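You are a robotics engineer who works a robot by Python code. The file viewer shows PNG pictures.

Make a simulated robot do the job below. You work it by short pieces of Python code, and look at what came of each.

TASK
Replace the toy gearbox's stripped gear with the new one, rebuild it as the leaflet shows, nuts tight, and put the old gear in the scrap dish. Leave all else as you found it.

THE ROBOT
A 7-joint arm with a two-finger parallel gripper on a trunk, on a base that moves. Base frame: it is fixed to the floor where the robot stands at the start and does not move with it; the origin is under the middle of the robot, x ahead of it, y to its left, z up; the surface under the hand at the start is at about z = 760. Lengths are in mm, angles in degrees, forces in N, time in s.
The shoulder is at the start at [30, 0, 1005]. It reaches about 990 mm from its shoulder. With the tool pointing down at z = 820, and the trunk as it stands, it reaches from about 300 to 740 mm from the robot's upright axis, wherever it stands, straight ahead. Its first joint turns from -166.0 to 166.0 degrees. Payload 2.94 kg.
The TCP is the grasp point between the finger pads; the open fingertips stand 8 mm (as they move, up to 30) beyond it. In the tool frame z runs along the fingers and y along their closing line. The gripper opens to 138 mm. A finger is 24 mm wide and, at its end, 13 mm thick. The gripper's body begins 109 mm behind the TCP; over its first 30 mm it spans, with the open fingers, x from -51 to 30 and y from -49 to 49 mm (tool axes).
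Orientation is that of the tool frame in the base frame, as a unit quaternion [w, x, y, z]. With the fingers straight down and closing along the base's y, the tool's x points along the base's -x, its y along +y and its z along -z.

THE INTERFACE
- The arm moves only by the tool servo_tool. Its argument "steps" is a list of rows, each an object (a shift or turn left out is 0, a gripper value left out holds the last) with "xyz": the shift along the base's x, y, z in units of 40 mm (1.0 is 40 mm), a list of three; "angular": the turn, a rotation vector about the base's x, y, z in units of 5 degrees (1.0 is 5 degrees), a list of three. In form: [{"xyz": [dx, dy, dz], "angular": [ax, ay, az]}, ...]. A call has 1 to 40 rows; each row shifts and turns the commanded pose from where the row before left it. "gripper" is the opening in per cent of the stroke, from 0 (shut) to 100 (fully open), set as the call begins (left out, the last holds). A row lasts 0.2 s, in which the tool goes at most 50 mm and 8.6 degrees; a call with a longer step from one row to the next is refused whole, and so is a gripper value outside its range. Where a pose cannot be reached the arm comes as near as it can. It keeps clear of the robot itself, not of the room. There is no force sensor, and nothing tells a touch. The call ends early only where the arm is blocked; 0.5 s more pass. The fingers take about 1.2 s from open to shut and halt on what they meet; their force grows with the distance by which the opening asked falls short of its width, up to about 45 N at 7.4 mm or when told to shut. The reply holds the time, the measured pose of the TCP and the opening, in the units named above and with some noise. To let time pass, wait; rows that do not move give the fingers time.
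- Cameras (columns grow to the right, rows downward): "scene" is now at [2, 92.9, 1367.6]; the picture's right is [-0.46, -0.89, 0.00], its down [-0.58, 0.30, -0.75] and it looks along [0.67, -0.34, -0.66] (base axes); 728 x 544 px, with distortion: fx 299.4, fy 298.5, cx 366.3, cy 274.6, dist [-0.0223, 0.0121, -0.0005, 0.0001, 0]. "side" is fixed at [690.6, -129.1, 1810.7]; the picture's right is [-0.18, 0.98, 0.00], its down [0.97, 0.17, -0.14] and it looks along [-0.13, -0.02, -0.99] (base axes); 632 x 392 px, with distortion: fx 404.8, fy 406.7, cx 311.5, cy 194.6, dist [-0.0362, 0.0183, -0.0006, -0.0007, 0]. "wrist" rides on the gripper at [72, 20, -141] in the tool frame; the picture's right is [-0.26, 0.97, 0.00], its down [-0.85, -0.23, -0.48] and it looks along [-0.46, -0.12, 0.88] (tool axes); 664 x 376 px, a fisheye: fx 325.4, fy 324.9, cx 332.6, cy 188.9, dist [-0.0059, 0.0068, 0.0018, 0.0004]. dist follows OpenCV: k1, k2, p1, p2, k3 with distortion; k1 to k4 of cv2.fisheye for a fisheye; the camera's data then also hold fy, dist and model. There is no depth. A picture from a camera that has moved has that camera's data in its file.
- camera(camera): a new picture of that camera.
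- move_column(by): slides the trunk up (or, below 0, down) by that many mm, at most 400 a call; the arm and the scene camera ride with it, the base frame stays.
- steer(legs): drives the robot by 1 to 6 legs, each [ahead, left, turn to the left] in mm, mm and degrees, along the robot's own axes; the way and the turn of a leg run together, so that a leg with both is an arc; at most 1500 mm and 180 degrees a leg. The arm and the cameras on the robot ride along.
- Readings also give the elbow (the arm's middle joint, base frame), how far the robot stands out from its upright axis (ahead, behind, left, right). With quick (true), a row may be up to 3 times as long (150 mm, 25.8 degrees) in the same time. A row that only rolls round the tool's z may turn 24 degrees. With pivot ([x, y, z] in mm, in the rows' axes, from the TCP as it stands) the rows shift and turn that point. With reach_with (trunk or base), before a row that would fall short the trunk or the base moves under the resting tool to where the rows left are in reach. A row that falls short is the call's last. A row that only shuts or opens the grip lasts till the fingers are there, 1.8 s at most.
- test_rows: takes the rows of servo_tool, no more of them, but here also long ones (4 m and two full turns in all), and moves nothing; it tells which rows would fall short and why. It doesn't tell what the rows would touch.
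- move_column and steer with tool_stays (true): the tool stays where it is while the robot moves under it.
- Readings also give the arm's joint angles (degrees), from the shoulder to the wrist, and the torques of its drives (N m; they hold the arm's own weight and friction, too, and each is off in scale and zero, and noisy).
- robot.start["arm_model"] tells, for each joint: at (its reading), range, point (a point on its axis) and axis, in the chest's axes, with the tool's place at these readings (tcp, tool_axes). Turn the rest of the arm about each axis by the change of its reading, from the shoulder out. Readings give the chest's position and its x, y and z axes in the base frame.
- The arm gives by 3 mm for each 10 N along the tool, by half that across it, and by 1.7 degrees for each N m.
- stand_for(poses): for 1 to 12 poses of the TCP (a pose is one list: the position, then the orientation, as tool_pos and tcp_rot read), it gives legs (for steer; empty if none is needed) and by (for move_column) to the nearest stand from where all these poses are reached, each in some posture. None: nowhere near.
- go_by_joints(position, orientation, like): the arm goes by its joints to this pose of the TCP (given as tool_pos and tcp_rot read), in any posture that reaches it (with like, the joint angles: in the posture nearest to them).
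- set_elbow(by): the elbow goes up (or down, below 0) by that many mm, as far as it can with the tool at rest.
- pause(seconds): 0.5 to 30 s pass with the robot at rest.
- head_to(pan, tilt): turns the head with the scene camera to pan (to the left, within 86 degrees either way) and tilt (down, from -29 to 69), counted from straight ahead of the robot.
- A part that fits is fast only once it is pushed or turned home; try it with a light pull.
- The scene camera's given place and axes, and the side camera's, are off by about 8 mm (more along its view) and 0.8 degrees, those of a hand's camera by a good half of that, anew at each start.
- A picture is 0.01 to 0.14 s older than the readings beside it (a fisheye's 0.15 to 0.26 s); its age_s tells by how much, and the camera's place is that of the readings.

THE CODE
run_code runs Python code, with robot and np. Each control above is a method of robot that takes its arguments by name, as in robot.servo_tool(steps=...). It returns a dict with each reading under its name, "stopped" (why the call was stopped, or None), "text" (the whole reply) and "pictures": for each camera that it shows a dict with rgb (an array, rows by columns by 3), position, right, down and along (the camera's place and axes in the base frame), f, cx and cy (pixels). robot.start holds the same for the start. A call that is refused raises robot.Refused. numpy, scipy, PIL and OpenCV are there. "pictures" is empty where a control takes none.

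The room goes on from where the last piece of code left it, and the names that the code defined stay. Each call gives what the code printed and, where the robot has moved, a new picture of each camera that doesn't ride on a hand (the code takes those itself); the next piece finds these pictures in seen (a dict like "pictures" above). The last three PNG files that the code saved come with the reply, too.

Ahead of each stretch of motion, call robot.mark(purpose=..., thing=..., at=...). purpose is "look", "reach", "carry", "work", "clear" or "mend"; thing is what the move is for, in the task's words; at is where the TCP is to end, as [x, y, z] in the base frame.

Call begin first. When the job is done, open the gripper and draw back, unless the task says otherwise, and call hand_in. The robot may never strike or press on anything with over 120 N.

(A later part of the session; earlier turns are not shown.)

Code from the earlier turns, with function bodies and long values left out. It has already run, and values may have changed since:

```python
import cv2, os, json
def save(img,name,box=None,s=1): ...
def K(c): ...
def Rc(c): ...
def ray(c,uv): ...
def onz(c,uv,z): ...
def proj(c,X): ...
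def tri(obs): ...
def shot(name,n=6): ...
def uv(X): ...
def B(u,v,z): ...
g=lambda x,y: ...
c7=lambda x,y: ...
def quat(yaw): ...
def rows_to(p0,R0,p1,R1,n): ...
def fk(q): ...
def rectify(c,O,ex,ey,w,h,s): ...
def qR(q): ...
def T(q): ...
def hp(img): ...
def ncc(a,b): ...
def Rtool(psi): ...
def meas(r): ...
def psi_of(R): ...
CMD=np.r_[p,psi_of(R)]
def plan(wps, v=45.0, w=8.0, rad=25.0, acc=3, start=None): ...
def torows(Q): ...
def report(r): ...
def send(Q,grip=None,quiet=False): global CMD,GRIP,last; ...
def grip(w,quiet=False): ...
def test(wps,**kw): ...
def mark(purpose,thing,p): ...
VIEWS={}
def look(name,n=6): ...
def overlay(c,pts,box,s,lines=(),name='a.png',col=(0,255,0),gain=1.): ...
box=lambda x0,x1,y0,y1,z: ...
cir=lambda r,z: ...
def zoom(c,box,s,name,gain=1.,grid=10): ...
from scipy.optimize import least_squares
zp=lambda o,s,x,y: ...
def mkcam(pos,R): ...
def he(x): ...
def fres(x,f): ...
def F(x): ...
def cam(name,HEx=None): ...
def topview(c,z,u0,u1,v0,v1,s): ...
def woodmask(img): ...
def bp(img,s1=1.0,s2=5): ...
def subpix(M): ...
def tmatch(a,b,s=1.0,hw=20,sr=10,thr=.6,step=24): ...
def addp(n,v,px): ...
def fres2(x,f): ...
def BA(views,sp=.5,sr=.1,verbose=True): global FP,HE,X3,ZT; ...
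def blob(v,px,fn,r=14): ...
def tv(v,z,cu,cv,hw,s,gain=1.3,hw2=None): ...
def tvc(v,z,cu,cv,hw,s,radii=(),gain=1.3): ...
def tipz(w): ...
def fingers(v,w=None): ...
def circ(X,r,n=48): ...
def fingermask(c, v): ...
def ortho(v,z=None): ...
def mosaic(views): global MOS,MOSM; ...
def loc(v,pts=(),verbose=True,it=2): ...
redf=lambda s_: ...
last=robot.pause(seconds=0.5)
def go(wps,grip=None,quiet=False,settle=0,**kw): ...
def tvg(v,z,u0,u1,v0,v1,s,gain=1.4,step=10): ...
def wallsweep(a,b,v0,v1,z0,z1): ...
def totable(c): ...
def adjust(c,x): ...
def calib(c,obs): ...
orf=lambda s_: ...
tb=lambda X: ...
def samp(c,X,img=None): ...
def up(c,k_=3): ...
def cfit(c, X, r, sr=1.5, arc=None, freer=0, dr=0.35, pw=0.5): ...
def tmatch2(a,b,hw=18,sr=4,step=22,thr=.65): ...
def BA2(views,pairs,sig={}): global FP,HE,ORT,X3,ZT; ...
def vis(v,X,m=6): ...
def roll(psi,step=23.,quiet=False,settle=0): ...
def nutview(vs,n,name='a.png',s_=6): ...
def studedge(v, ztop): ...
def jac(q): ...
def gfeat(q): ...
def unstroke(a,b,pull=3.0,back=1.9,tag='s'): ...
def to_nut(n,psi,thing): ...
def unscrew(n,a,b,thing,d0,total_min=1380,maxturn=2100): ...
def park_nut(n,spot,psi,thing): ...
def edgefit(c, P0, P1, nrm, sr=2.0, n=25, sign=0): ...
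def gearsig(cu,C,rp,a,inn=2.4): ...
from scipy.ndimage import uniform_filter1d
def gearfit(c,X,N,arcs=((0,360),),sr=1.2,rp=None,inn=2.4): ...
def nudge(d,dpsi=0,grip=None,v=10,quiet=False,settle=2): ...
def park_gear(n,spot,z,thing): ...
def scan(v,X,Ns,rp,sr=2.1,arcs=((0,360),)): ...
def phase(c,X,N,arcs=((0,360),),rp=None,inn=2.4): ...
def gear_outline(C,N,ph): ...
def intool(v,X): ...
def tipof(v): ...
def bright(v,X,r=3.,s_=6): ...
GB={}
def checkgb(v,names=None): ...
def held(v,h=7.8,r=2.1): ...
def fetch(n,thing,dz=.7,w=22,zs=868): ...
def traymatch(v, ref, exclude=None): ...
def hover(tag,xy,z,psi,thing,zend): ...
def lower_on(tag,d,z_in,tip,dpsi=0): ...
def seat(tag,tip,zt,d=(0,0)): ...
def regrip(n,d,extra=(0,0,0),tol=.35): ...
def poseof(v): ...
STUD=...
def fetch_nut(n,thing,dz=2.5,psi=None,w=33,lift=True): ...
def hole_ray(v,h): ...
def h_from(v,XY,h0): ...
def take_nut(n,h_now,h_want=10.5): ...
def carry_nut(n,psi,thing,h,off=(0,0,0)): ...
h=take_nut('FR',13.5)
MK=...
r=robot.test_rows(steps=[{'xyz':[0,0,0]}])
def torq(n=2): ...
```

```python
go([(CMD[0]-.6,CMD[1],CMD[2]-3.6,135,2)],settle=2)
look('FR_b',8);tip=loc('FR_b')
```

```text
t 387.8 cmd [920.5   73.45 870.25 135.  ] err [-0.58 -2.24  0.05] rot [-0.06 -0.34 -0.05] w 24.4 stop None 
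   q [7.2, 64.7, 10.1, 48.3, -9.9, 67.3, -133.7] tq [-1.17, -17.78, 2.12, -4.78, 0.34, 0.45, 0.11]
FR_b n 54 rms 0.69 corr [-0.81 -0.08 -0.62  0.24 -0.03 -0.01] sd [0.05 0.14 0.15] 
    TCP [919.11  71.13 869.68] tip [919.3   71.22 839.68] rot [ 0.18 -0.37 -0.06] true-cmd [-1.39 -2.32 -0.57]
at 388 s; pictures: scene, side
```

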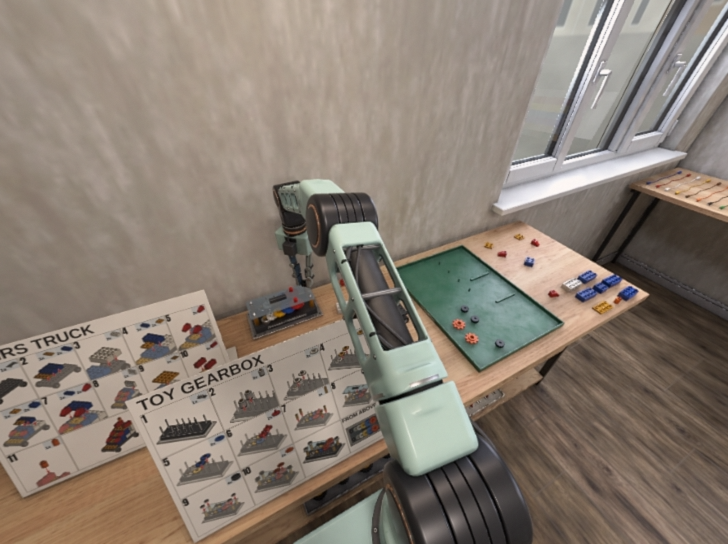

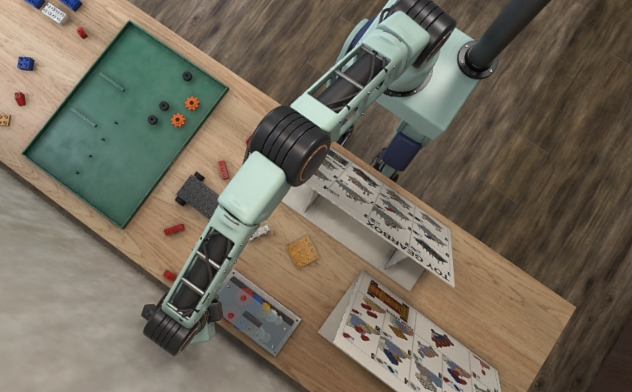

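```python
mark('work','far right nut',(919,72,865))
nudge([-.1,-.45,-.2],settle=0,quiet=True)
roll(-108,settle=2); TOT=243
look('FR_s1',8);tip=loc('FR_s1');H=hole_ray('FR_s1',h);print(H,H-tip)
save(VIEWS['FR_s1']['rgb'],'a.png')
```

```text
t 391.0 cmd [ 920.4    73.    870.05 -108.  ] err [-1.48 -0.38 -2.05] rot [ 0.26 -0.23 -0.08] w 24.4 stop None 
   q [-8.6, 67.4, -30.4, 48.0, 30.0, 70.3, 93.3] tq [1.55, -17.96, -2.57, -4.37, -0.46, 0.28, -0.03]
FR_s1 n 79 rms 0.55 corr [ 0.25 -0.88  0.89 -0.04  0.    0.2 ] sd [0.1  0.17 0.21] 
    TCP [919.17  71.75 868.89] tip [919.28  71.86 838.89] rot [ 0.21 -0.22  0.12] true-cmd [-1.23 -1.25 -1.17]
[919.26  71.63 849.73] [-0.02 -0.22 10.85]
at 391 s; pictures: scene, side, a.png
```

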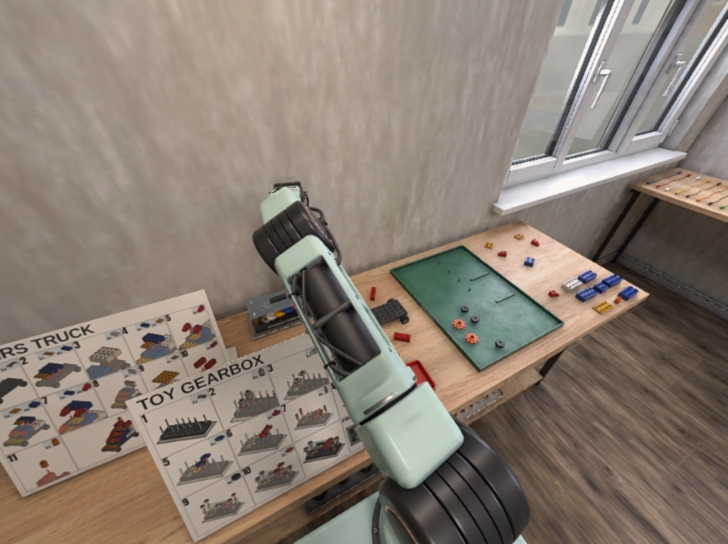

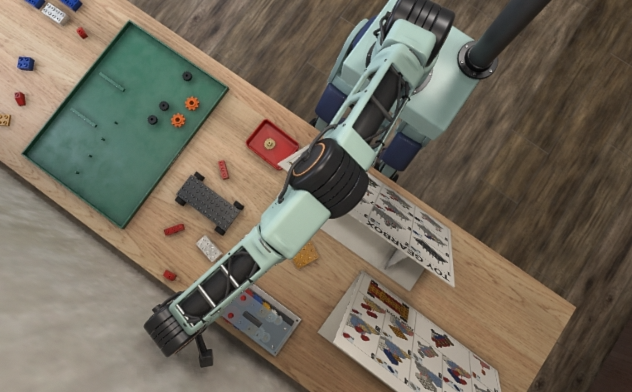

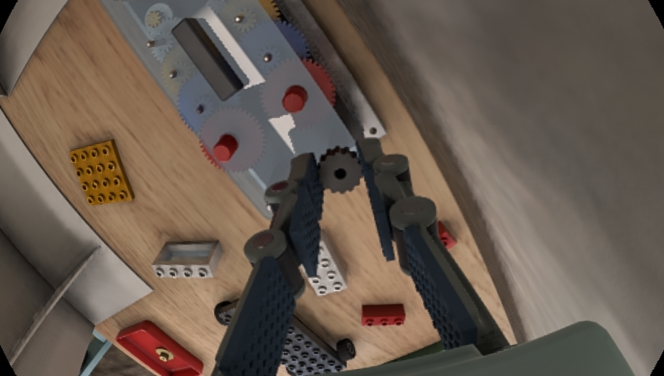

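```python
def stroke(a,b,dz,dxy=(0,0),w=0,settle=0):
    global TOT
    nudge([dxy[0],dxy[1],dz],grip=32,quiet=True,settle=1); fb=last['joint torques']
    roll(a,quiet=True); fa=last['joint torques']; grip(w,quiet=True); ga=last['joint torques']; wa=last['gripper_width']
    roll(b,quiet=True,settle=settle); TOT+=a-b
    print(TOT,'w',wa,last['gripper_width'],'\n  free',np.array(fa)[[0,1,4,5,6]],'shut',np.array(ga)[[0,1,4,5,6]],'end',np.array(last['joint torques'])[[0,1,4,5,6]])
stroke(135,-108,.5)
for i in range(3): stroke(135,-108,-.68,settle=2 if i==2 else 0)
look('FR_s5',8);tip=loc('FR_s5')
def nut_top(v,XY,h0=10.5):
    z,e=h_from(v,np.array(XY),h0); return z,e
def gbshift(v,names=('nR','fR','hFR','hNR','hFL','hNL')):
    o=[]
    for n in names:
        X,r=MK[n];X=np.array(X,float)
        if vis(v,X,5): Y,rr=cfit(v,X,r if n[0]!='h' else 2.6,sr=2.1,freer=.3);o.append((n,np.round((Y-X)[:2],2).tolist(),round(float(rr),2)))
    print(v,o)
gbshift('FR_s1');gbshift('FR_s5');checkgb('FR_s1');checkgb('FR_s5')
H=hole_ray('FR_s5',10.5);print(H,H-tip,nut_top('FR_s5',(919.26,71.63)))
save(np.hstack([zoom(VIEWS[v],(280,100,400,210),5,None,1.5) for v in('FR_s1','FR_s5')]),'a.png')
```

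```text
486 w 24.5 24.5 
  free [  0.22 -19.35  -0.01  -0.06   0.15] shut [  0.14 -19.42  -0.04   0.09   0.08] end [  1.44 -20.25  -0.37  -0.06   0.14]
729 w 24.5 24.5 
  free [  0.35 -19.72   0.02  -0.08   0.16] shut [ -0.19 -19.32  -0.11   0.14   0.12] end [  1.72 -19.27  -0.75  -0.08   0.12]
972 w 24.0 24.0 
  free [  0.25 -19.33   0.    -0.02   0.14] shut [  0.4  -19.44   0.09   0.01   0.1 ] end [ -0.1  -21.98  -0.09  -0.31  -0.02]
1215 w 24.4 24.4 
  free [  0.04 -19.3   -0.09   0.08   0.14] shut [  0.59 -19.36  -0.24   0.18   0.1 ] end [  0.5  -20.89  -0.04  -1.07   0.09]
FR_s5 n 79 rms 0.91 corr [-0.28 -2.07 -0.35  0.09 -0.08  0.8 ] sd [0.1  0.18 0.21] 
    TCP [918.97  71.26 865.05] tip [919.01  71.39 835.05] rot [ 0.25 -0.07  0.46] true-cmd [-1.43 -1.74 -3.47]
FR_s1 [('nR', [0.3, -0.34], 4.74), ('fR', [-0.1, -0.28], 5.2)]
FR_s5 [('nR', [0.36, -0.46], 4.81), ('fR', [-0.24, -0.47], 5.16)]
   gearbox marks [('pW', [-0.22, -0.05]), ('pY', [0.16, -0.35]), ('fY', [0.11, -0.32]), ('fB', [0.05, -0.36])]
   gearbox marks [('pW', [-0.12, -0.26]), ('pY', [0.03, -0.49]), ('fY', [0.03, -0.65]), ('fB', [0.09, -0.64])]
[918.81  71.35 845.55] [-0.2  -0.04 10.5 ] (np.float64(846.53332599146), np.float64(0.250111072220211))
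at 421 s; pictures: scene, side, a.png
```

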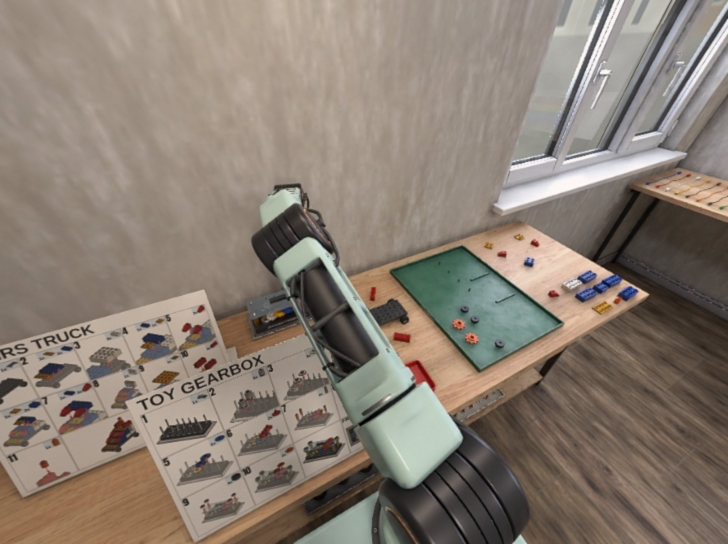

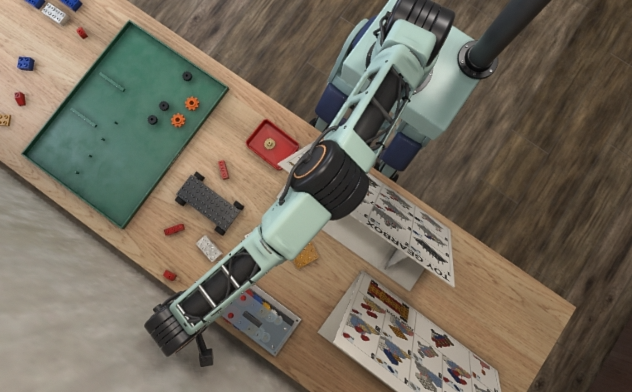

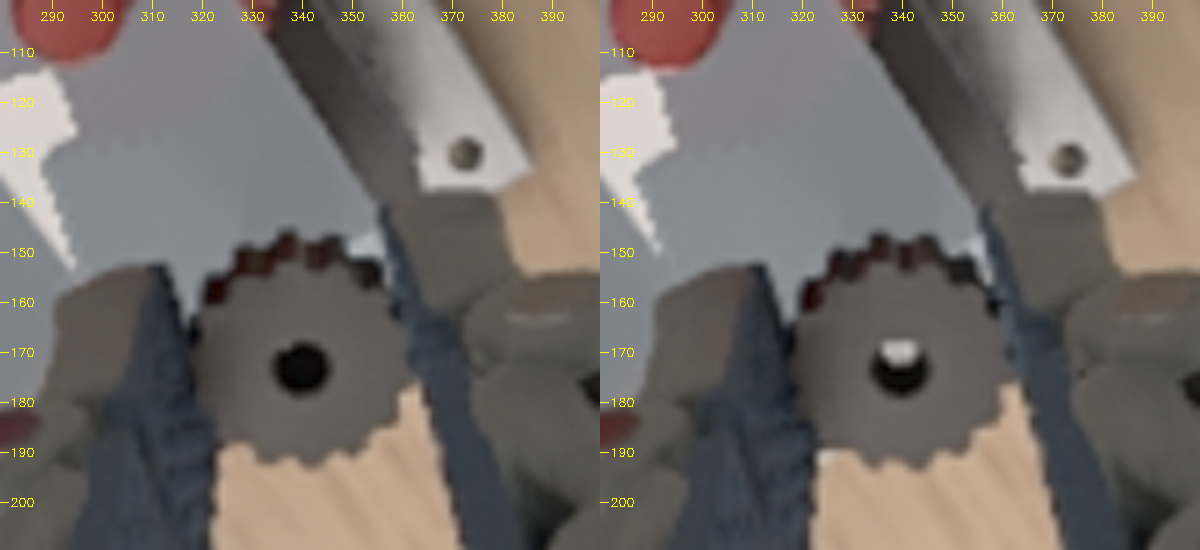

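```python
look('FR_s5',12);tip=loc('FR_s5');gbshift('FR_s5');H=hole_ray('FR_s5',11);print(H,H-tip)
def holeim(v,h,s=40):
    Y=hole_ray(v,h);px=proj(cam(v),Y);img=VIEWS[v]['rgb'].astype(np.float32)
    M=np.array([[1/s,0,px[0]-7.5],[0,1/s,px[1]-7.5]]);o=cv2.warpAffine(img,M,(15*s,15*s),flags=cv2.INTER_CUBIC|cv2.WARP_INVERSE_MAP)
    o=np.clip(o,0,255).astype(np.uint8).copy();cv2.line(o,(0,300),(600,300),(0,255,0),1);cv2.line(o,(300,0),(300,600),(0,255,0),1);cv2.putText(o,v,(5,25),0,.8,(255,255,0),2);return cv2.resize(o,(400,400))
save(np.hstack([holeim(v,11) for v in('FR_0','FR_1','FR_s5')]),'a.png')
save(np.hstack([zoom(VIEWS[v],(280,100,400,210),5,None,1.5) for v in('FR_1','FR_s5')]),'b.png')
```

```text
FR_s5 n 79 rms 0.85 corr [-0.21 -2.16 -0.08  0.1  -0.12  0.79] sd [0.1  0.18 0.21] 
    TCP [919.04  71.17 865.32] tip [919.09  71.31 835.32] rot [ 0.26 -0.11  0.45] true-cmd [-1.36 -1.83 -3.19]
FR_s5 [('nR', [0.31, -0.58], 4.82), ('fR', [-0.04, -0.88], 5.11)]
[919.02  71.47 846.32] [-0.08  0.16 11.  ]
at 421 s; pictures: a.png, b.png
```

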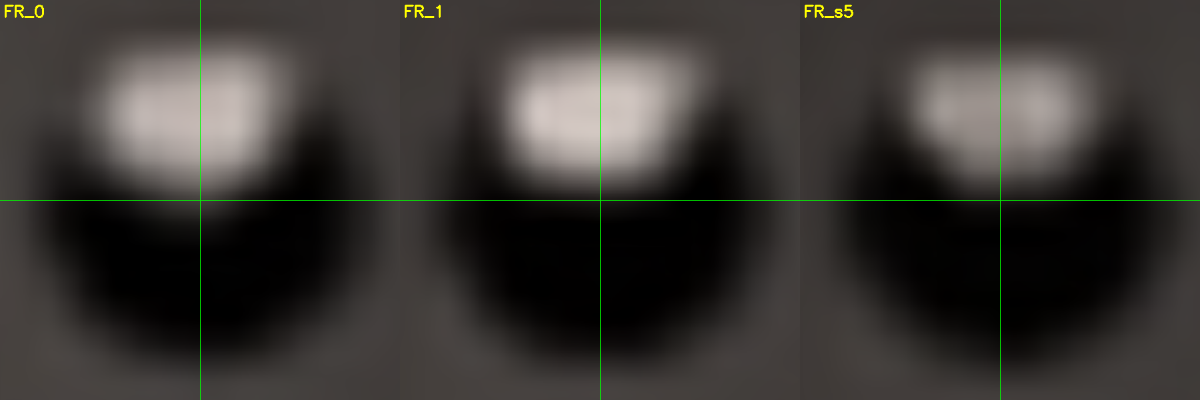

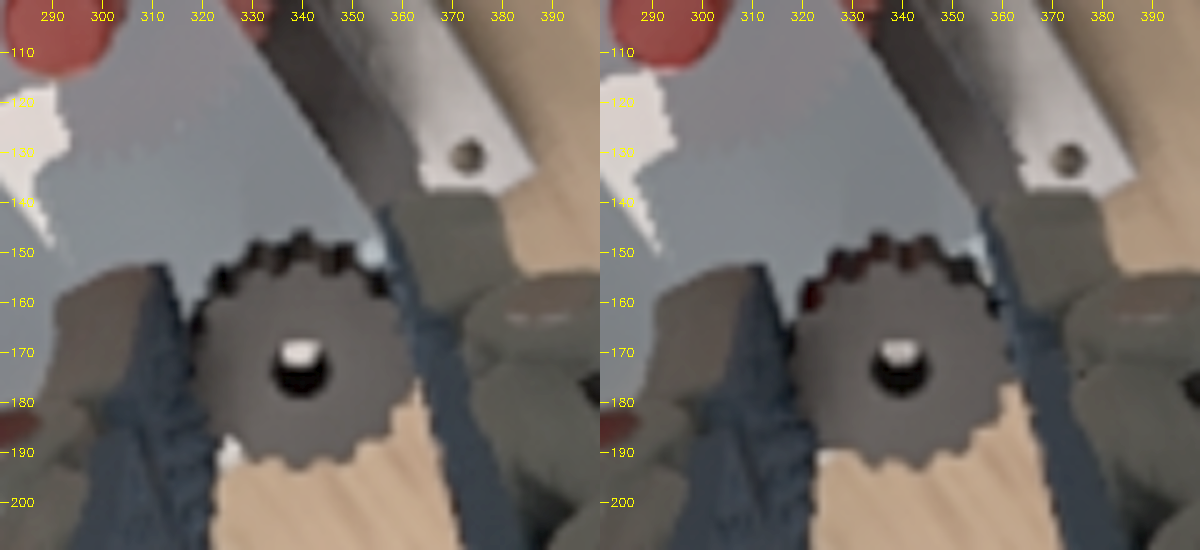

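```python
nudge([0,-.1,-.5],grip=32,quiet=True,settle=1); roll(135,quiet=True); print('free',last['joint torques'])
grip(22.4,quiet=True); print('light',last['gripper_width'],last['joint torques'])
for st in (69,46,23,23,23,23,18,18):
    roll(CMD[3]-st,step=24,quiet=True); TOT+=st; tq=last['joint torques']; print(TOT,CMD[3],last['gripper_width'],tq)
    if tq[6]>.22: break
look('FR_s6',8);tip=loc('FR_s6');gbshift('FR_s6');checkgb('FR_s6')
save(np.hstack([holeim(v,11) for v in('FR_1','FR_s5','FR_s6')]),'a.png');save(VIEWS['FR_s6']['rgb'],'b.png')
```

```text
free [0.37, -19.63, 1.4, -5.79, 0.01, -0.09, 0.12]
light 24.3 [-0.13, -18.99, 1.57, -6.18, -0.01, -0.04, 0.16]
1284 66.0 24.3 [-0.21, -18.92, 0.43, -6.15, 0.03, 0.29, 0.1]
1330 20.0 24.3 [-0.07, -19.3, -0.58, -6.29, 0.06, -0.06, 0.13]
1353 -3.0 24.3 [1.41, -19.45, -1.12, -5.45, -0.3, 0.23, 0.0]
1376 -26.0 24.3 [0.29, -19.15, -1.55, -5.83, -0.02, 0.1, 0.16]
1399 -49.0 24.3 [-0.02, -18.94, -1.9, -5.73, -0.06, 0.17, 0.13]
1422 -72.0 24.9 [0.14, -18.9, -2.11, -5.57, 0.01, 0.0, 0.22]
1440 -90.0 24.5 [0.01, -19.24, -2.53, -5.71, 0.08, -0.27, 0.23]
FR_s6 n 0 rms 0.00 corr [0. 0. 0. 0. 0. 0.] sd [0.8 0.8 0.8] 
    TCP [918.44  71.07 865.8 ] tip [918.42  70.93 835.8 ] rot [-0.25  0.03  0.09] true-cmd [-1.96 -1.83 -2.21]
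FR_s6 [('nR', [2.72, 2.92], 5.12), ('fR', [2.18, -0.22], 5.21), ('hNR', [-1.59, -1.59], 1.58)]
   gearbox marks []
at 431 s; pictures: scene, side, a.png, b.png
```

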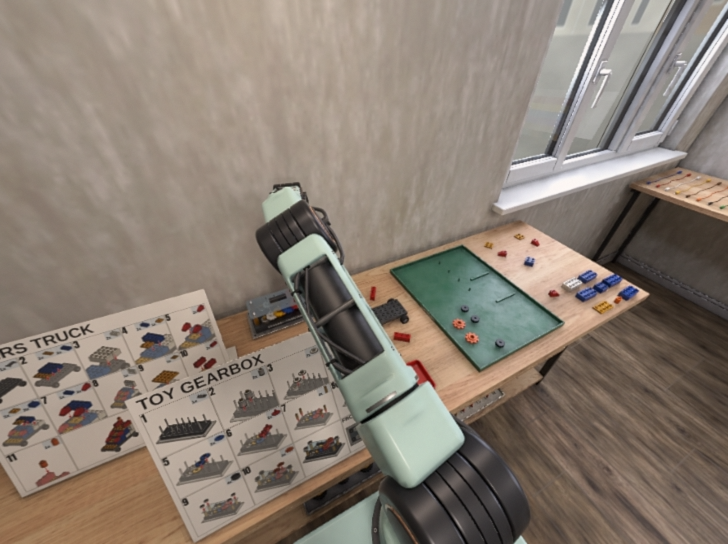

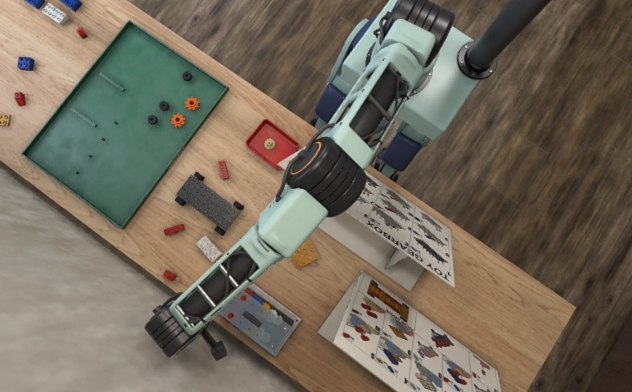

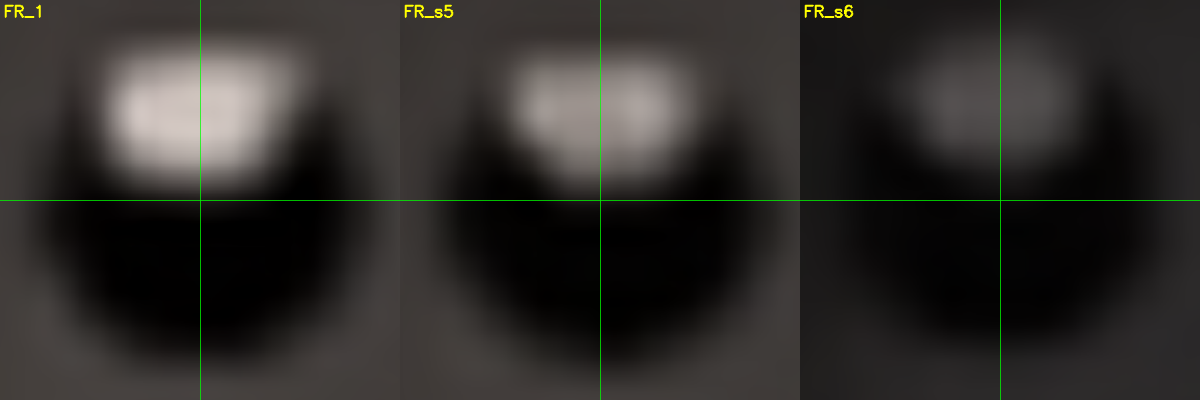

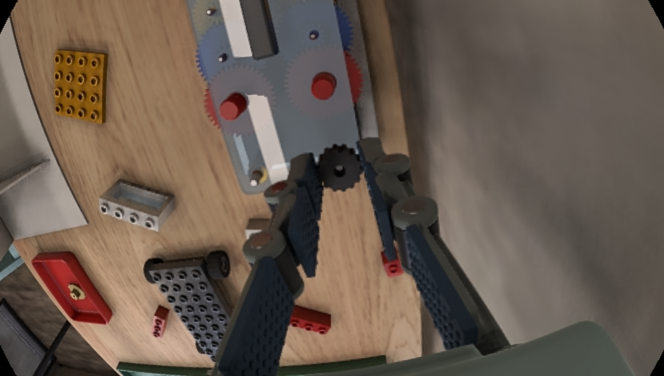

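```python
look('FR_s6',10);tip=loc('FR_s6');gbshift('FR_s6');checkgb('FR_s6');H=hole_ray('FR_s6',10.5);print(H,H-tip)
def lobes(v,h=10.8):
    Y=hole_ray(v,h);c=up(cam(v));a=np.radians(np.arange(0,360,1.));psi=VIEWS[v]['cmd'][3]
    S=samp(c,Y+11.6*np.c_[np.cos(a),np.sin(a),0*a],c['rgb']);S0=samp(c,Y+9*np.c_[np.cos(a),np.sin(a),0*a],c['rgb']);s=np.linalg.norm(S-S0,axis=1)
    rel=(np.degrees(a)-psi+180)%360-180;m=(np.abs(rel)<50)
    s=s-uniform_filter1d(s,23,mode='wrap');out={}
    for N in(14,15,16,18):
        z=(s*np.exp(1j*N*a))[m].mean();out[N]=(round(float(np.degrees(np.angle(z))/N%(360/N)),1),round(float(abs(z)),1))
    return out
for v in('FR_1','FR_h','FR_s1','FR_s5','FR_s6'): print(v,lobes(v))
save(np.hstack([holeim(v,11) for v in('FR_1','FR_s5','FR_s6')]),'a.png');save(np.hstack([zoom(VIEWS[v],(280,100,400,210),5,None,1.5) for v in('FR_s5','FR_s6')]),'b.png')
```

```text
FR_s6 n 1 rms 0.22 corr [ 0.26  0.11 -0.22  0.   -0.02 -0.01] sd [0.56 0.75 0.67] 
    TCP [918.7   71.18 865.58] tip [918.7   71.05 835.58] rot [-0.25  0.01  0.08] true-cmd [-1.7  -1.72 -2.44]
FR_s6 [('nR', [2.69, 3.7], 5.11), ('fR', [2.44, -0.06], 5.19), ('hNR', [-1.18, -1.38], 1.6)]
   gearbox marks []
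[918.66  72.1  846.08] [-0.04  1.06 10.5 ]
FR_1 {14: (17.2, 1.1), 15: (8.8, 0.9), 16: (1.4, 0.6), 18: (19.7, 0.2)}
FR_h {14: (12.0, 0.8), 15: (19.9, 0.7), 16: (4.0, 0.4), 18: (10.5, 0.1)}
FR_s1 {14: (25.3, 1.4), 15: (16.3, 1.2), 16: (8.2, 0.7), 18: (8.0, 0.2)}
FR_s5 {14: (3.5, 0.9), 15: (20.0, 0.9), 16: (12.0, 0.7), 18: (0.9, 0.0)}
FR_s6 {14: (22.4, 1.6), 15: (14.9, 1.4), 16: (8.4, 1.0), 18: (16.2, 0.1)}
at 431 s; pictures: a.png, b.png
```

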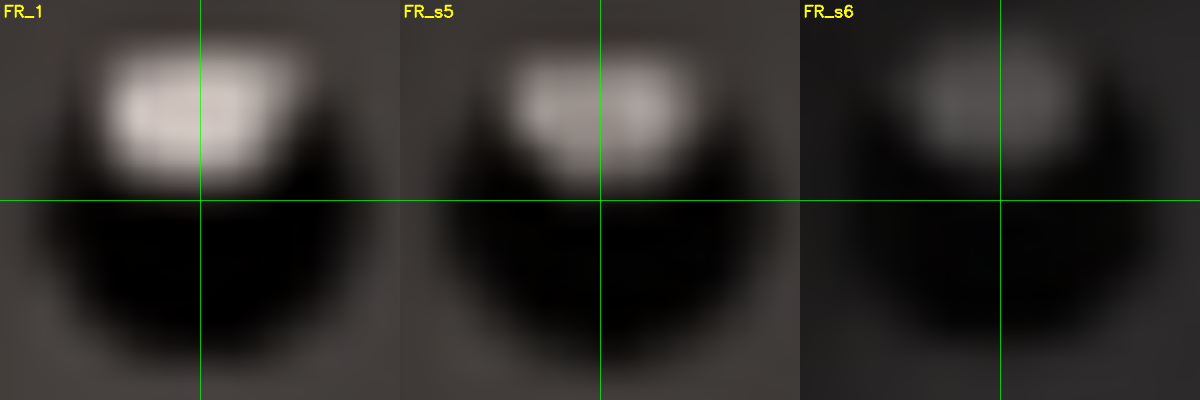

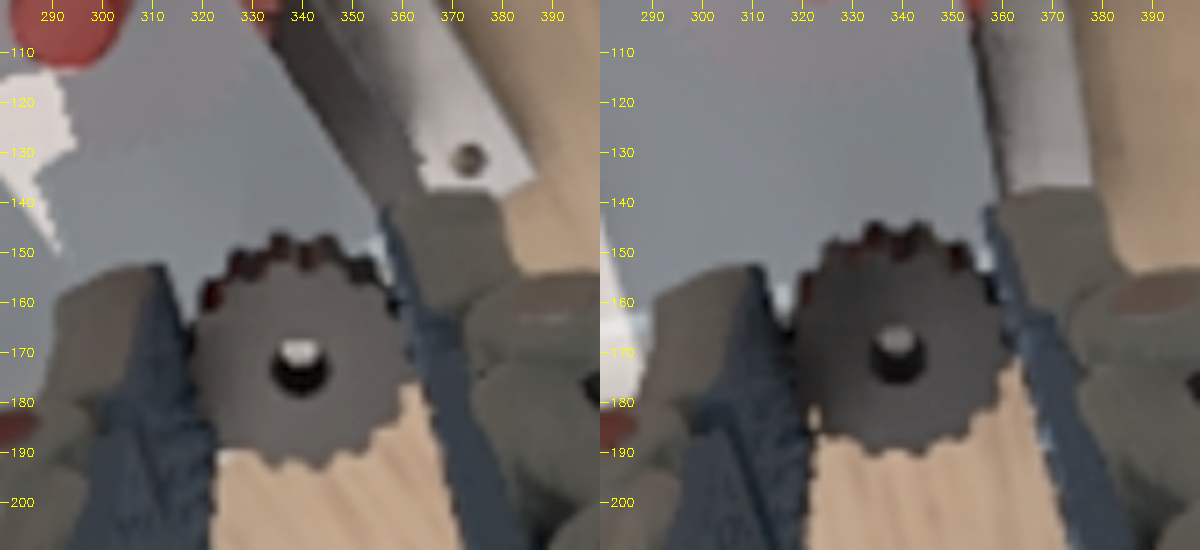

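```python
last=robot.pause(seconds=.5);print(last['joint torques'],last['gripper_width'])
look('FR_s6',10);tip=loc('FR_s6');gbshift('FR_s6');checkgb('FR_s6');H=hole_ray('FR_s6',10.5);print(H,H-tip,lobes('FR_s6'))
save(np.hstack([holeim(v,11) for v in('FR_1','FR_s5','FR_s6')]),'a.png');save(np.hstack([zoom(VIEWS[v],(280,100,400,210),5,None,1.5) for v in('FR_s5','FR_s6')]),'b.png')
```

```text
[0.3, -19.62, -2.29, -5.41, -0.05, -0.21, 0.03] 24.5
FR_s6 n 71 rms 0.53 corr [ 0.85 -0.26  0.49  0.03 -0.14  0.04] sd [0.04 0.1  0.13] 
    TCP [919.29  70.81 866.29] tip [919.35  70.69 836.29] rot [-0.23 -0.11  0.12] true-cmd [-1.11 -2.09 -1.73]
FR_s6 [('nR', [0.31, -0.2], 4.76), ('fR', [-0.06, -0.41], 5.21), ('hNR', [-0.95, -2.38], 3.28)]
   gearbox marks [('pY', [0.12, -0.29]), ('pB', [0.09, -0.28]), ('fB', [0.13, -0.32])]
[919.32  71.73 846.79] [-0.03  1.04 10.5 ] {14: (25.0, 1.6), 15: (17.2, 1.4), 16: (10.3, 1.0), 18: (10.7, 0.3)}
at 432 s; pictures: scene, side, a.png, b.png
```

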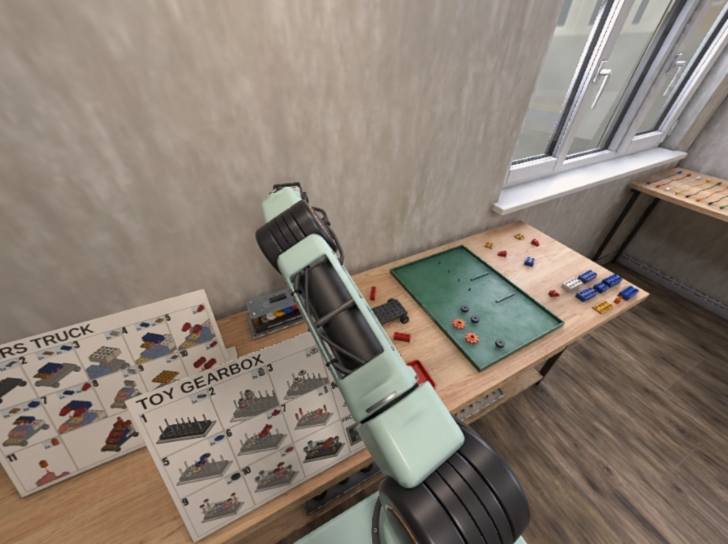

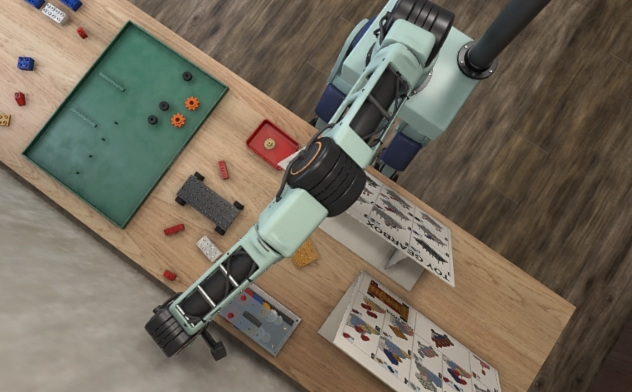

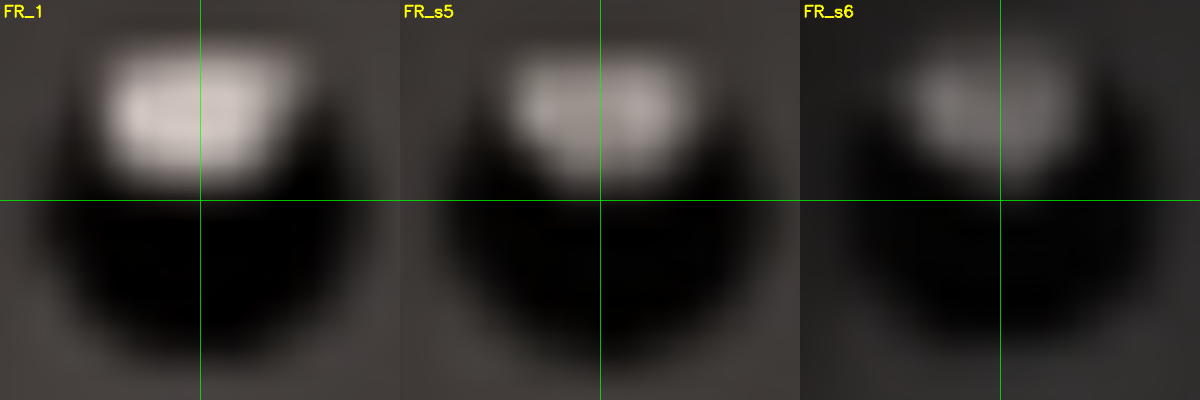

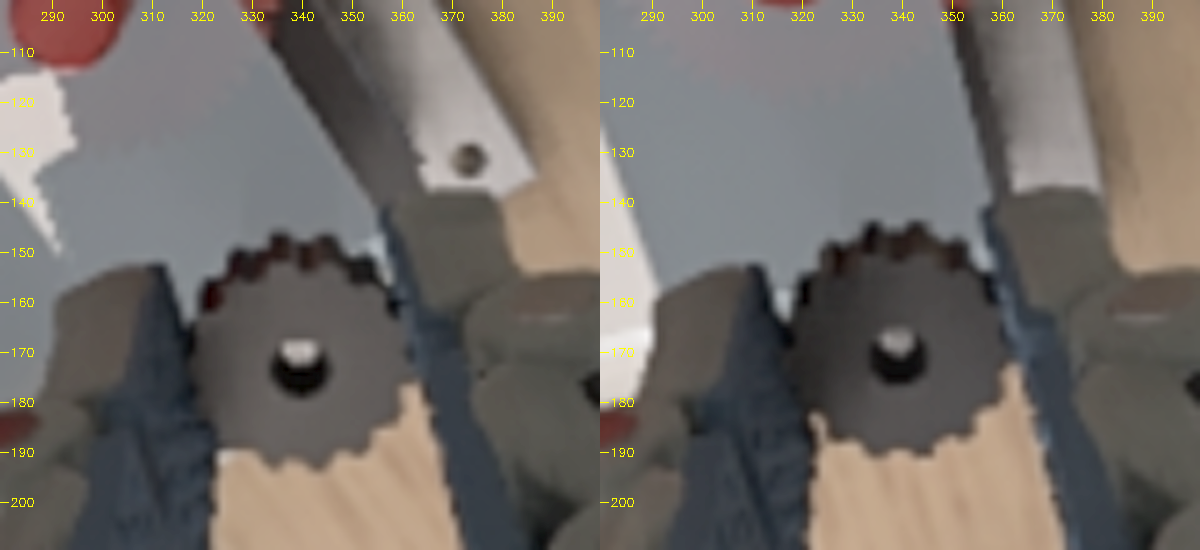

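```python
def gbpose(v):
    # rigid shift and turn of the gearbox from pins and shafts
    A=[];B=[]
    for n,X in GB.items():
        if n[0]!='s' and n!='pR' and vis(v,X,5):
            Y,ct,rr=bright(v,X)
            if ct>35 and rr<1.3 and np.linalg.norm(Y-X)<2.5: A.append(X[:2]);B.append(Y[:2])
    for n in('nR','fR'):
        X=np.array(MK[n][0],float)
        if vis(v,X,8): Y,rr=cfit(v,X,5.,sr=2.4,freer=.3);A.append(X[:2]);B.append(Y[:2])
    if len(A)<2: print('gbpose: too few');return None
    A=np.array(A);B=np.array(B);c0=np.array([895,155.])
    def F(x): return ((A-c0)@np.array([[np.cos(x[2]),np.sin(x[2])],[-np.sin(x[2]),np.cos(x[2])]])+c0+x[:2]-B).ravel()
    so=least_squares(F,[0,0,0],loss='soft_l1',f_scale=.2);print('   gearbox shift',np.round(so.x[:2],2),'turn %.2f'%np.degrees(so.x[2]),'n',len(A),'rms %.2f'%np.std(so.fun));return so.x
gbpose('FR_s6')
grip(0,quiet=True);print(last['gripper_width'],last['joint torques'])
for i in range(4):
    roll(CMD[3]-2,quiet=True,settle=1);tq=last['joint torques'];print(CMD[3],last['gripper_width'],tq,last['joint angles'][6])
    look('FR_t',6);loc('FR_t',verbose=False);x=gbpose('FR_t');print('   lobes',lobes('FR_t',9.8)[14],'yaw',(VIEWS['FR_t']['Rf']*Rtool(CMD[3]).inv()).as_rotvec(degrees=True))
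    if tq[6]>.36 or x is None or x[2]<np.radians(-.5): break
```

```text
gearbox shift [ 0.13 -0.31] turn -0.09 n 5 rms 0.09
24.0 [-0.09, -19.24, -2.23, -5.61, -0.06, -0.02, 0.14]
-92.0 24.0 [0.11, -19.06, -2.28, -5.72, 0.09, 0.02, 0.26] 77.9
   gearbox shift [ 0.21 -0.46] turn -0.06 n 5 rms 0.09
   lobes (23.9, 1.5) yaw [ 0.14 -0.22  1.33]
-94.0 24.0 [-0.76, -20.28, -1.98, -6.35, 0.38, -1.1, 0.21] 79.8
   gearbox shift [ 0.26 -0.53] turn -0.11 n 5 rms 0.11
   lobes (22.2, 1.5) yaw [ 0.15 -0.2   1.39]
-96.0 24.0 [-1.17, -19.45, -1.61, -6.36, 0.46, -0.21, 0.24] 81.6
   gearbox shift [ 0.2  -0.54] turn -0.16 n 5 rms 0.12
   lobes (20.2, 1.4) yaw [ 0.1  -0.22  1.46]
-98.0 24.0 [-0.34, -19.18, -2.21, -6.06, 0.23, -0.1, 0.28] 83.3
   gearbox shift [ 0.18 -0.61] turn -0.13 n 4 rms 0.09
   lobes (18.6, 1.4) yaw [ 0.05 -0.32  1.82]
at 434 s; pictures: scene, side
```

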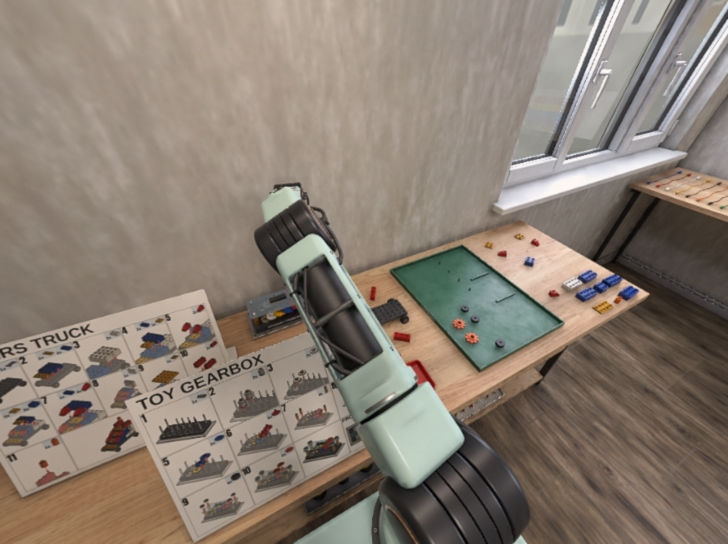

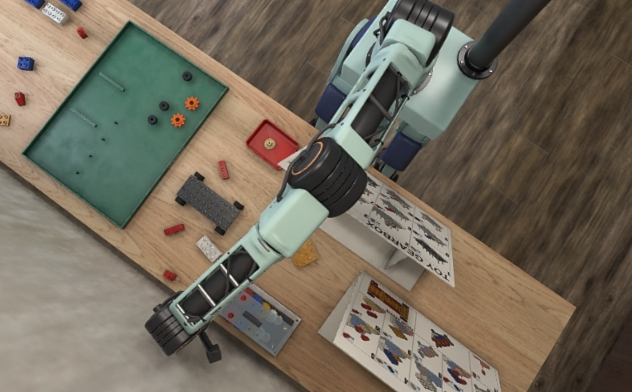

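```python
def tighten(n,step,nmax,lim,a0):
    for i in range(nmax):
        roll(CMD[3]-step,quiet=True,settle=2);tq=last['joint torques'];e=(meas(last)[1]*Rtool(CMD[3]).inv()).as_rotvec(degrees=True)
        print(CMD[3],last['gripper_width'],tq,'read yaw %.2f'%e[2])
        look(n+'_t',6);loc(n+'_t',verbose=False);x=gbpose(n+'_t');print('   lobes',lobes(n+'_t',9.8)[14],'yaw',(VIEWS[n+'_t']['Rf']*Rtool(CMD[3]).inv()).as_rotvec(degrees=True))
        if tq[6]>lim or x is None or np.degrees(x[2])<a0-.4: break
tighten('FR',2.5,4,.38,-.12)
```

```text
-100.5 24.0 [-0.39, -19.29, -2.57, -5.55, 0.14, -0.11, 0.25] read yaw 0.52
   gearbox shift [ 0.09 -0.16] turn 0.04 n 6 rms 0.13
   lobes (14.7, 1.2) yaw [-0.03 -0.33  0.62]
-103.0 24.0 [0.81, -19.66, -2.72, -6.0, -0.01, -0.68, 0.27] read yaw 0.35
   gearbox shift [ 0.13 -0.25] turn 0.02 n 6 rms 0.14
   lobes (12.0, 1.3) yaw [-0.04 -0.3   0.42]
-105.5 24.0 [0.61, -19.37, -2.64, -5.75, -0.09, -0.19, 0.23] read yaw 0.44
   gearbox shift [ 0.13 -0.38] turn 0.06 n 6 rms 0.15
   lobes (9.8, 1.2) yaw [-0.06 -0.33  0.42]
-108.0 24.0 [0.24, -19.53, -2.55, -5.4, 0.03, -0.17, 0.23] read yaw 0.64
   gearbox shift [ 0.13 -0.31] turn -0.07 n 6 rms 0.17
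   lobes (7.1, 1.1) yaw [-0.05 -0.32  0.54]
at 437 s; pictures: scene, side
```

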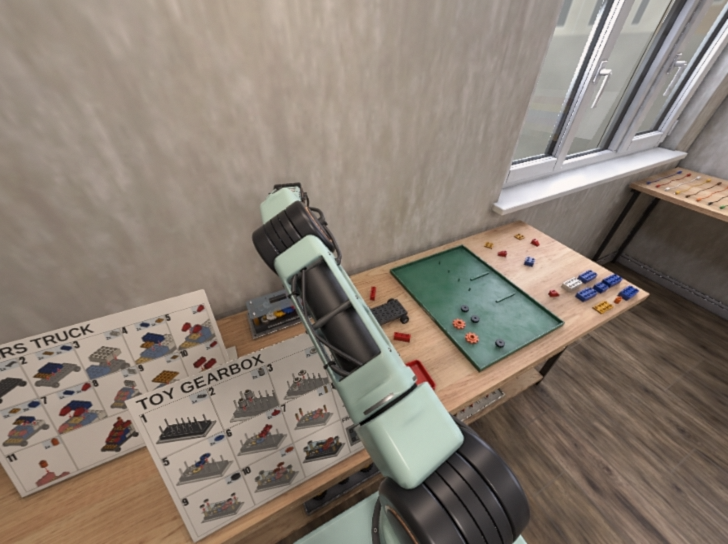

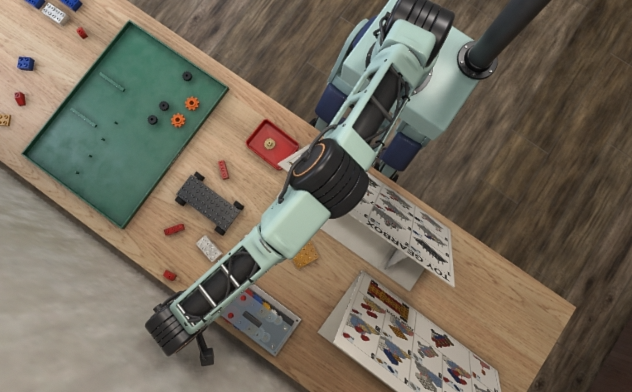

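```python
nudge([0,.3,-.3],grip=32,quiet=True,settle=1); roll(-40,quiet=True); grip(19.5,quiet=True);print(last['gripper_width'],last['joint torques'])
def tighten(n,steps,lim,a0):
    for step in steps:
        roll(CMD[3]-step,quiet=True,settle=2);tq=last['joint torques'];e=(meas(last)[1]*Rtool(CMD[3]).inv()).as_rotvec(degrees=True)
        print(CMD[3],last['gripper_width'],tq,'read yaw %.2f'%e[2])
        look(n+'_t',6);loc(n+'_t',verbose=False);x=gbpose(n+'_t');print('   lobes',lobes(n+'_t',9.8)[14],'yaw',(VIEWS[n+'_t']['Rf']*Rtool(CMD[3]).inv()).as_rotvec(degrees=True))
        if tq[6]>lim or x is None or np.degrees(x[2])<a0-.5: break
tighten('FR',[8,7,7,7,7,7,7],.35,-.05)
```

```text
23.9 [0.22, -19.5, -1.32, -5.61, -0.06, -0.21, 0.03]
-48.0 23.9 [-0.69, -18.69, -1.5, -5.59, 0.03, 0.98, 0.24] read yaw 0.24
   gearbox shift [0.01 0.12] turn 0.47 n 3 rms 0.18
   lobes (24.4, 2.0) yaw [ 0.09 -0.38  0.49]
-55.0 24.4 [-0.7, -17.87, -0.63, -5.54, 0.43, 0.33, 0.27] read yaw 0.48
   gearbox shift [ 0.18 -0.08] turn -0.01 n 3 rms 0.12
   lobes (19.2, 2.0) yaw [ 0.09 -0.21  0.56]
-62.0 24.4 [-0.46, -19.04, -1.36, -5.2, 0.19, -0.03, 0.14] read yaw 0.49
   gearbox shift [ 0.14 -0.16] turn 0.02 n 4 rms 0.18
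   lobes (12.3, 1.9) yaw [ 0.05 -0.22  0.58]
-69.0 24.4 [0.3, -19.39, -1.78, -5.46, -0.01, 0.07, 0.26] read yaw 0.28
   gearbox shift [ 0.27 -0.24] turn -0.25 n 3 rms 0.12
   lobes (6.2, 1.8) yaw [-0.01 -0.16  0.26]
-76.0 24.4 [0.06, -19.3, -2.19, -5.63, 0.01, 0.03, 0.33] read yaw 0.38
   gearbox shift [ 0.14 -0.55] turn 0.26 n 3 rms 0.14
   lobes (0.2, 1.7) yaw [-0.   -0.28  0.63]
-83.0 24.4 [-0.35, -19.52, -1.95, -5.51, 0.15, -0.3, 0.33] read yaw 0.43
   gearbox shift [ 0.21 -0.38] turn -0.06 n 4 rms 0.10
   lobes (18.5, 1.5) yaw [-0.06 -0.2   0.62]
-90.0 24.4 [0.16, -19.43, -2.21, -5.69, 0.17, -0.08, 0.36] read yaw 0.50
   gearbox shift [ 0.19 -0.4 ] turn 0.00 n 5 rms 0.13
   lobes (11.8, 1.4) yaw [-0.08 -0.22  0.73]
at 446 s; pictures: scene, side
```

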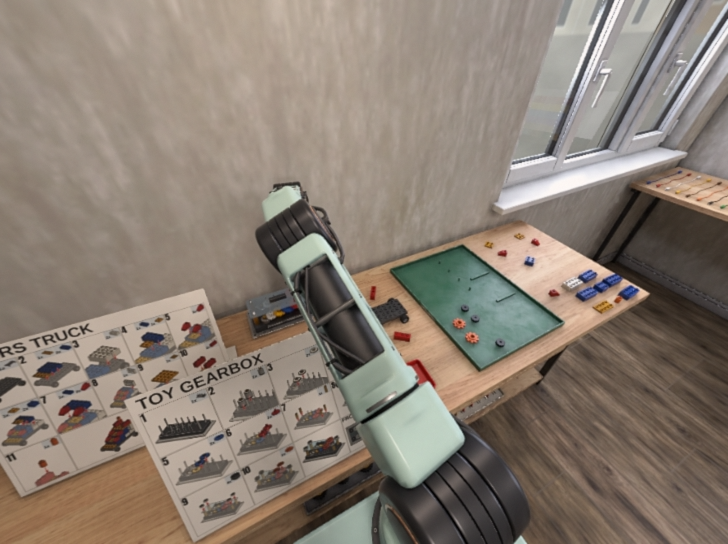

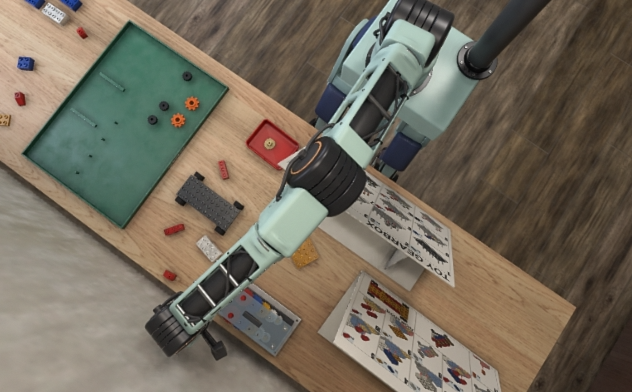

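```python
tighten('FR',[6,6,6],.47,-.05)
```

```text
-96.0 24.4 [0.23, -19.22, -2.24, -5.84, 0.18, 0.04, 0.35] read yaw 0.48
   gearbox shift [ 0.14 -0.25] turn -0.06 n 5 rms 0.12
   lobes (6.0, 1.3) yaw [-0.14 -0.15  0.73]
-102.0 24.4 [0.0, -19.37, -2.54, -5.24, 0.01, -0.29, 0.29] read yaw 0.74
   gearbox shift [ 0.17 -0.23] turn -0.05 n 7 rms 0.15
   lobes (25.7, 1.2) yaw [-0.16 -0.15  0.74]
-108.0 24.4 [0.66, -19.17, -2.39, -5.54, 0.06, 0.12, 0.28] read yaw 0.54
   gearbox shift [ 0.13 -0.22] turn 0.10 n 7 rms 0.17
   lobes (20.1, 1.0) yaw [-0.16 -0.09  0.62]
at 449 s; pictures: scene, side
```

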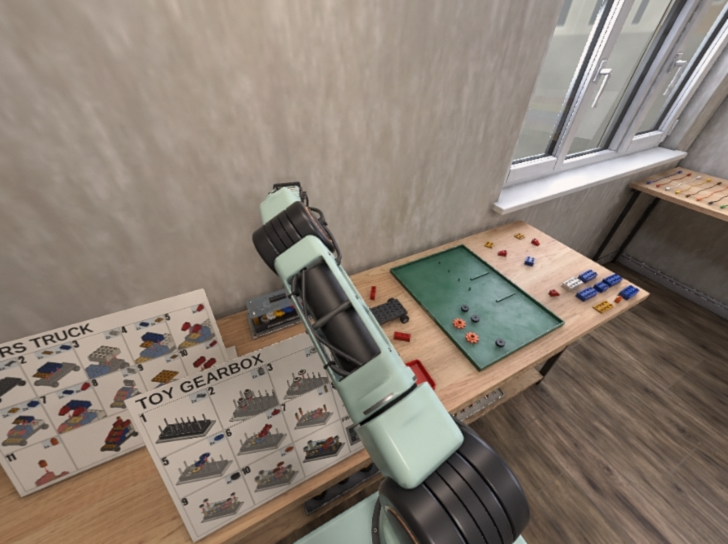

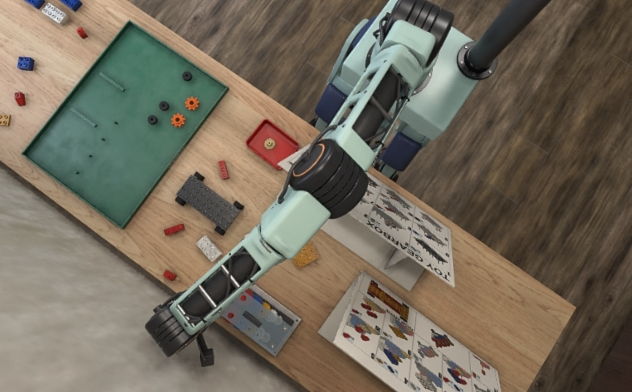

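```python
look('FR_s7',16);loc('FR_s7');gbpose('FR_s7')
def studdepth(v,h=10.5):
    # offset of the bright stud tip from the centre of the nut's hole, along the picture's rows
    c=cam(v);Y=hole_ray(v,h);px=proj(c,Y);img=VIEWS[v]['rgb'].astype(np.float32).mean(2);s=10
    M=np.array([[1/s,0,px[0]-8],[0,1/s,px[1]-8]]);o=cv2.warpAffine(img,M,(16*s,16*s),flags=cv2.INTER_CUBIC|cv2.WARP_INVERSE_MAP)
    p=o[:,65:95].mean(1);lo=p[90:115].min();hi=p[35:70].max();top=p[145:].mean()
    i=np.where(p[40:100]>(hi+lo)/2)[0][-1]+40;a=i+(p[i]-(hi+lo)/2)/(p[i]-p[i+1])
    j=np.where(p[100:150]<(top+lo)/2)[0][-1]+100;b=j+((top+lo)/2-p[j])/(p[j+1]-p[j])
    return round((b-a)/s,2),round(hi),round(top)
for v in('FR_0','FR_1','FL_0','FL_1','n1','n2','NL_0','NL_1','FR_s5','FR_s6','FR_s7'):
    print(v,studdepth(v))
save(np.hstack([holeim(v,10.5) for v in('FR_1','FR_s5','FR_s7')]),'a.png');save(np.hstack([zoom(VIEWS[v],(280,100,400,210),5,None,1.5) for v in('FR_1','FR_s7')]),'b.png')
```

```text
FR_s7 n 81 rms 0.57 corr [ 0.04 -1.69  1.49  0.01 -0.1   0.07] sd [0.09 0.17 0.19] 
    TCP [919.1   71.33 865.59] tip [919.16  71.25 835.59] rot [-0.15 -0.11  0.61] true-cmd [-1.3  -1.87 -2.12]
   gearbox shift [ 0.16 -0.24] turn 0.11 n 7 rms 0.16
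FR_0 (np.float64(6.46), 187, 64)
FR_1 (np.float64(6.77), 200, 64)
FL_0 (np.float64(6.14), 158, 71)
FL_1 (np.float64(6.54), 211, 70)
n1 (np.float64(3.4), 60, 127)
n2 (np.float64(6.47), 119, 50)
NL_0 (np.float64(6.99), 30, 25)
NL_1 (np.float64(6.88), 41, 17)
FR_s5 (np.float64(6.91), 152, 58)
FR_s6 (np.float64(6.42), 105, 49)
FR_s7 (np.float64(6.5), 182, 61)
at 449 s; pictures: a.png, b.png
```

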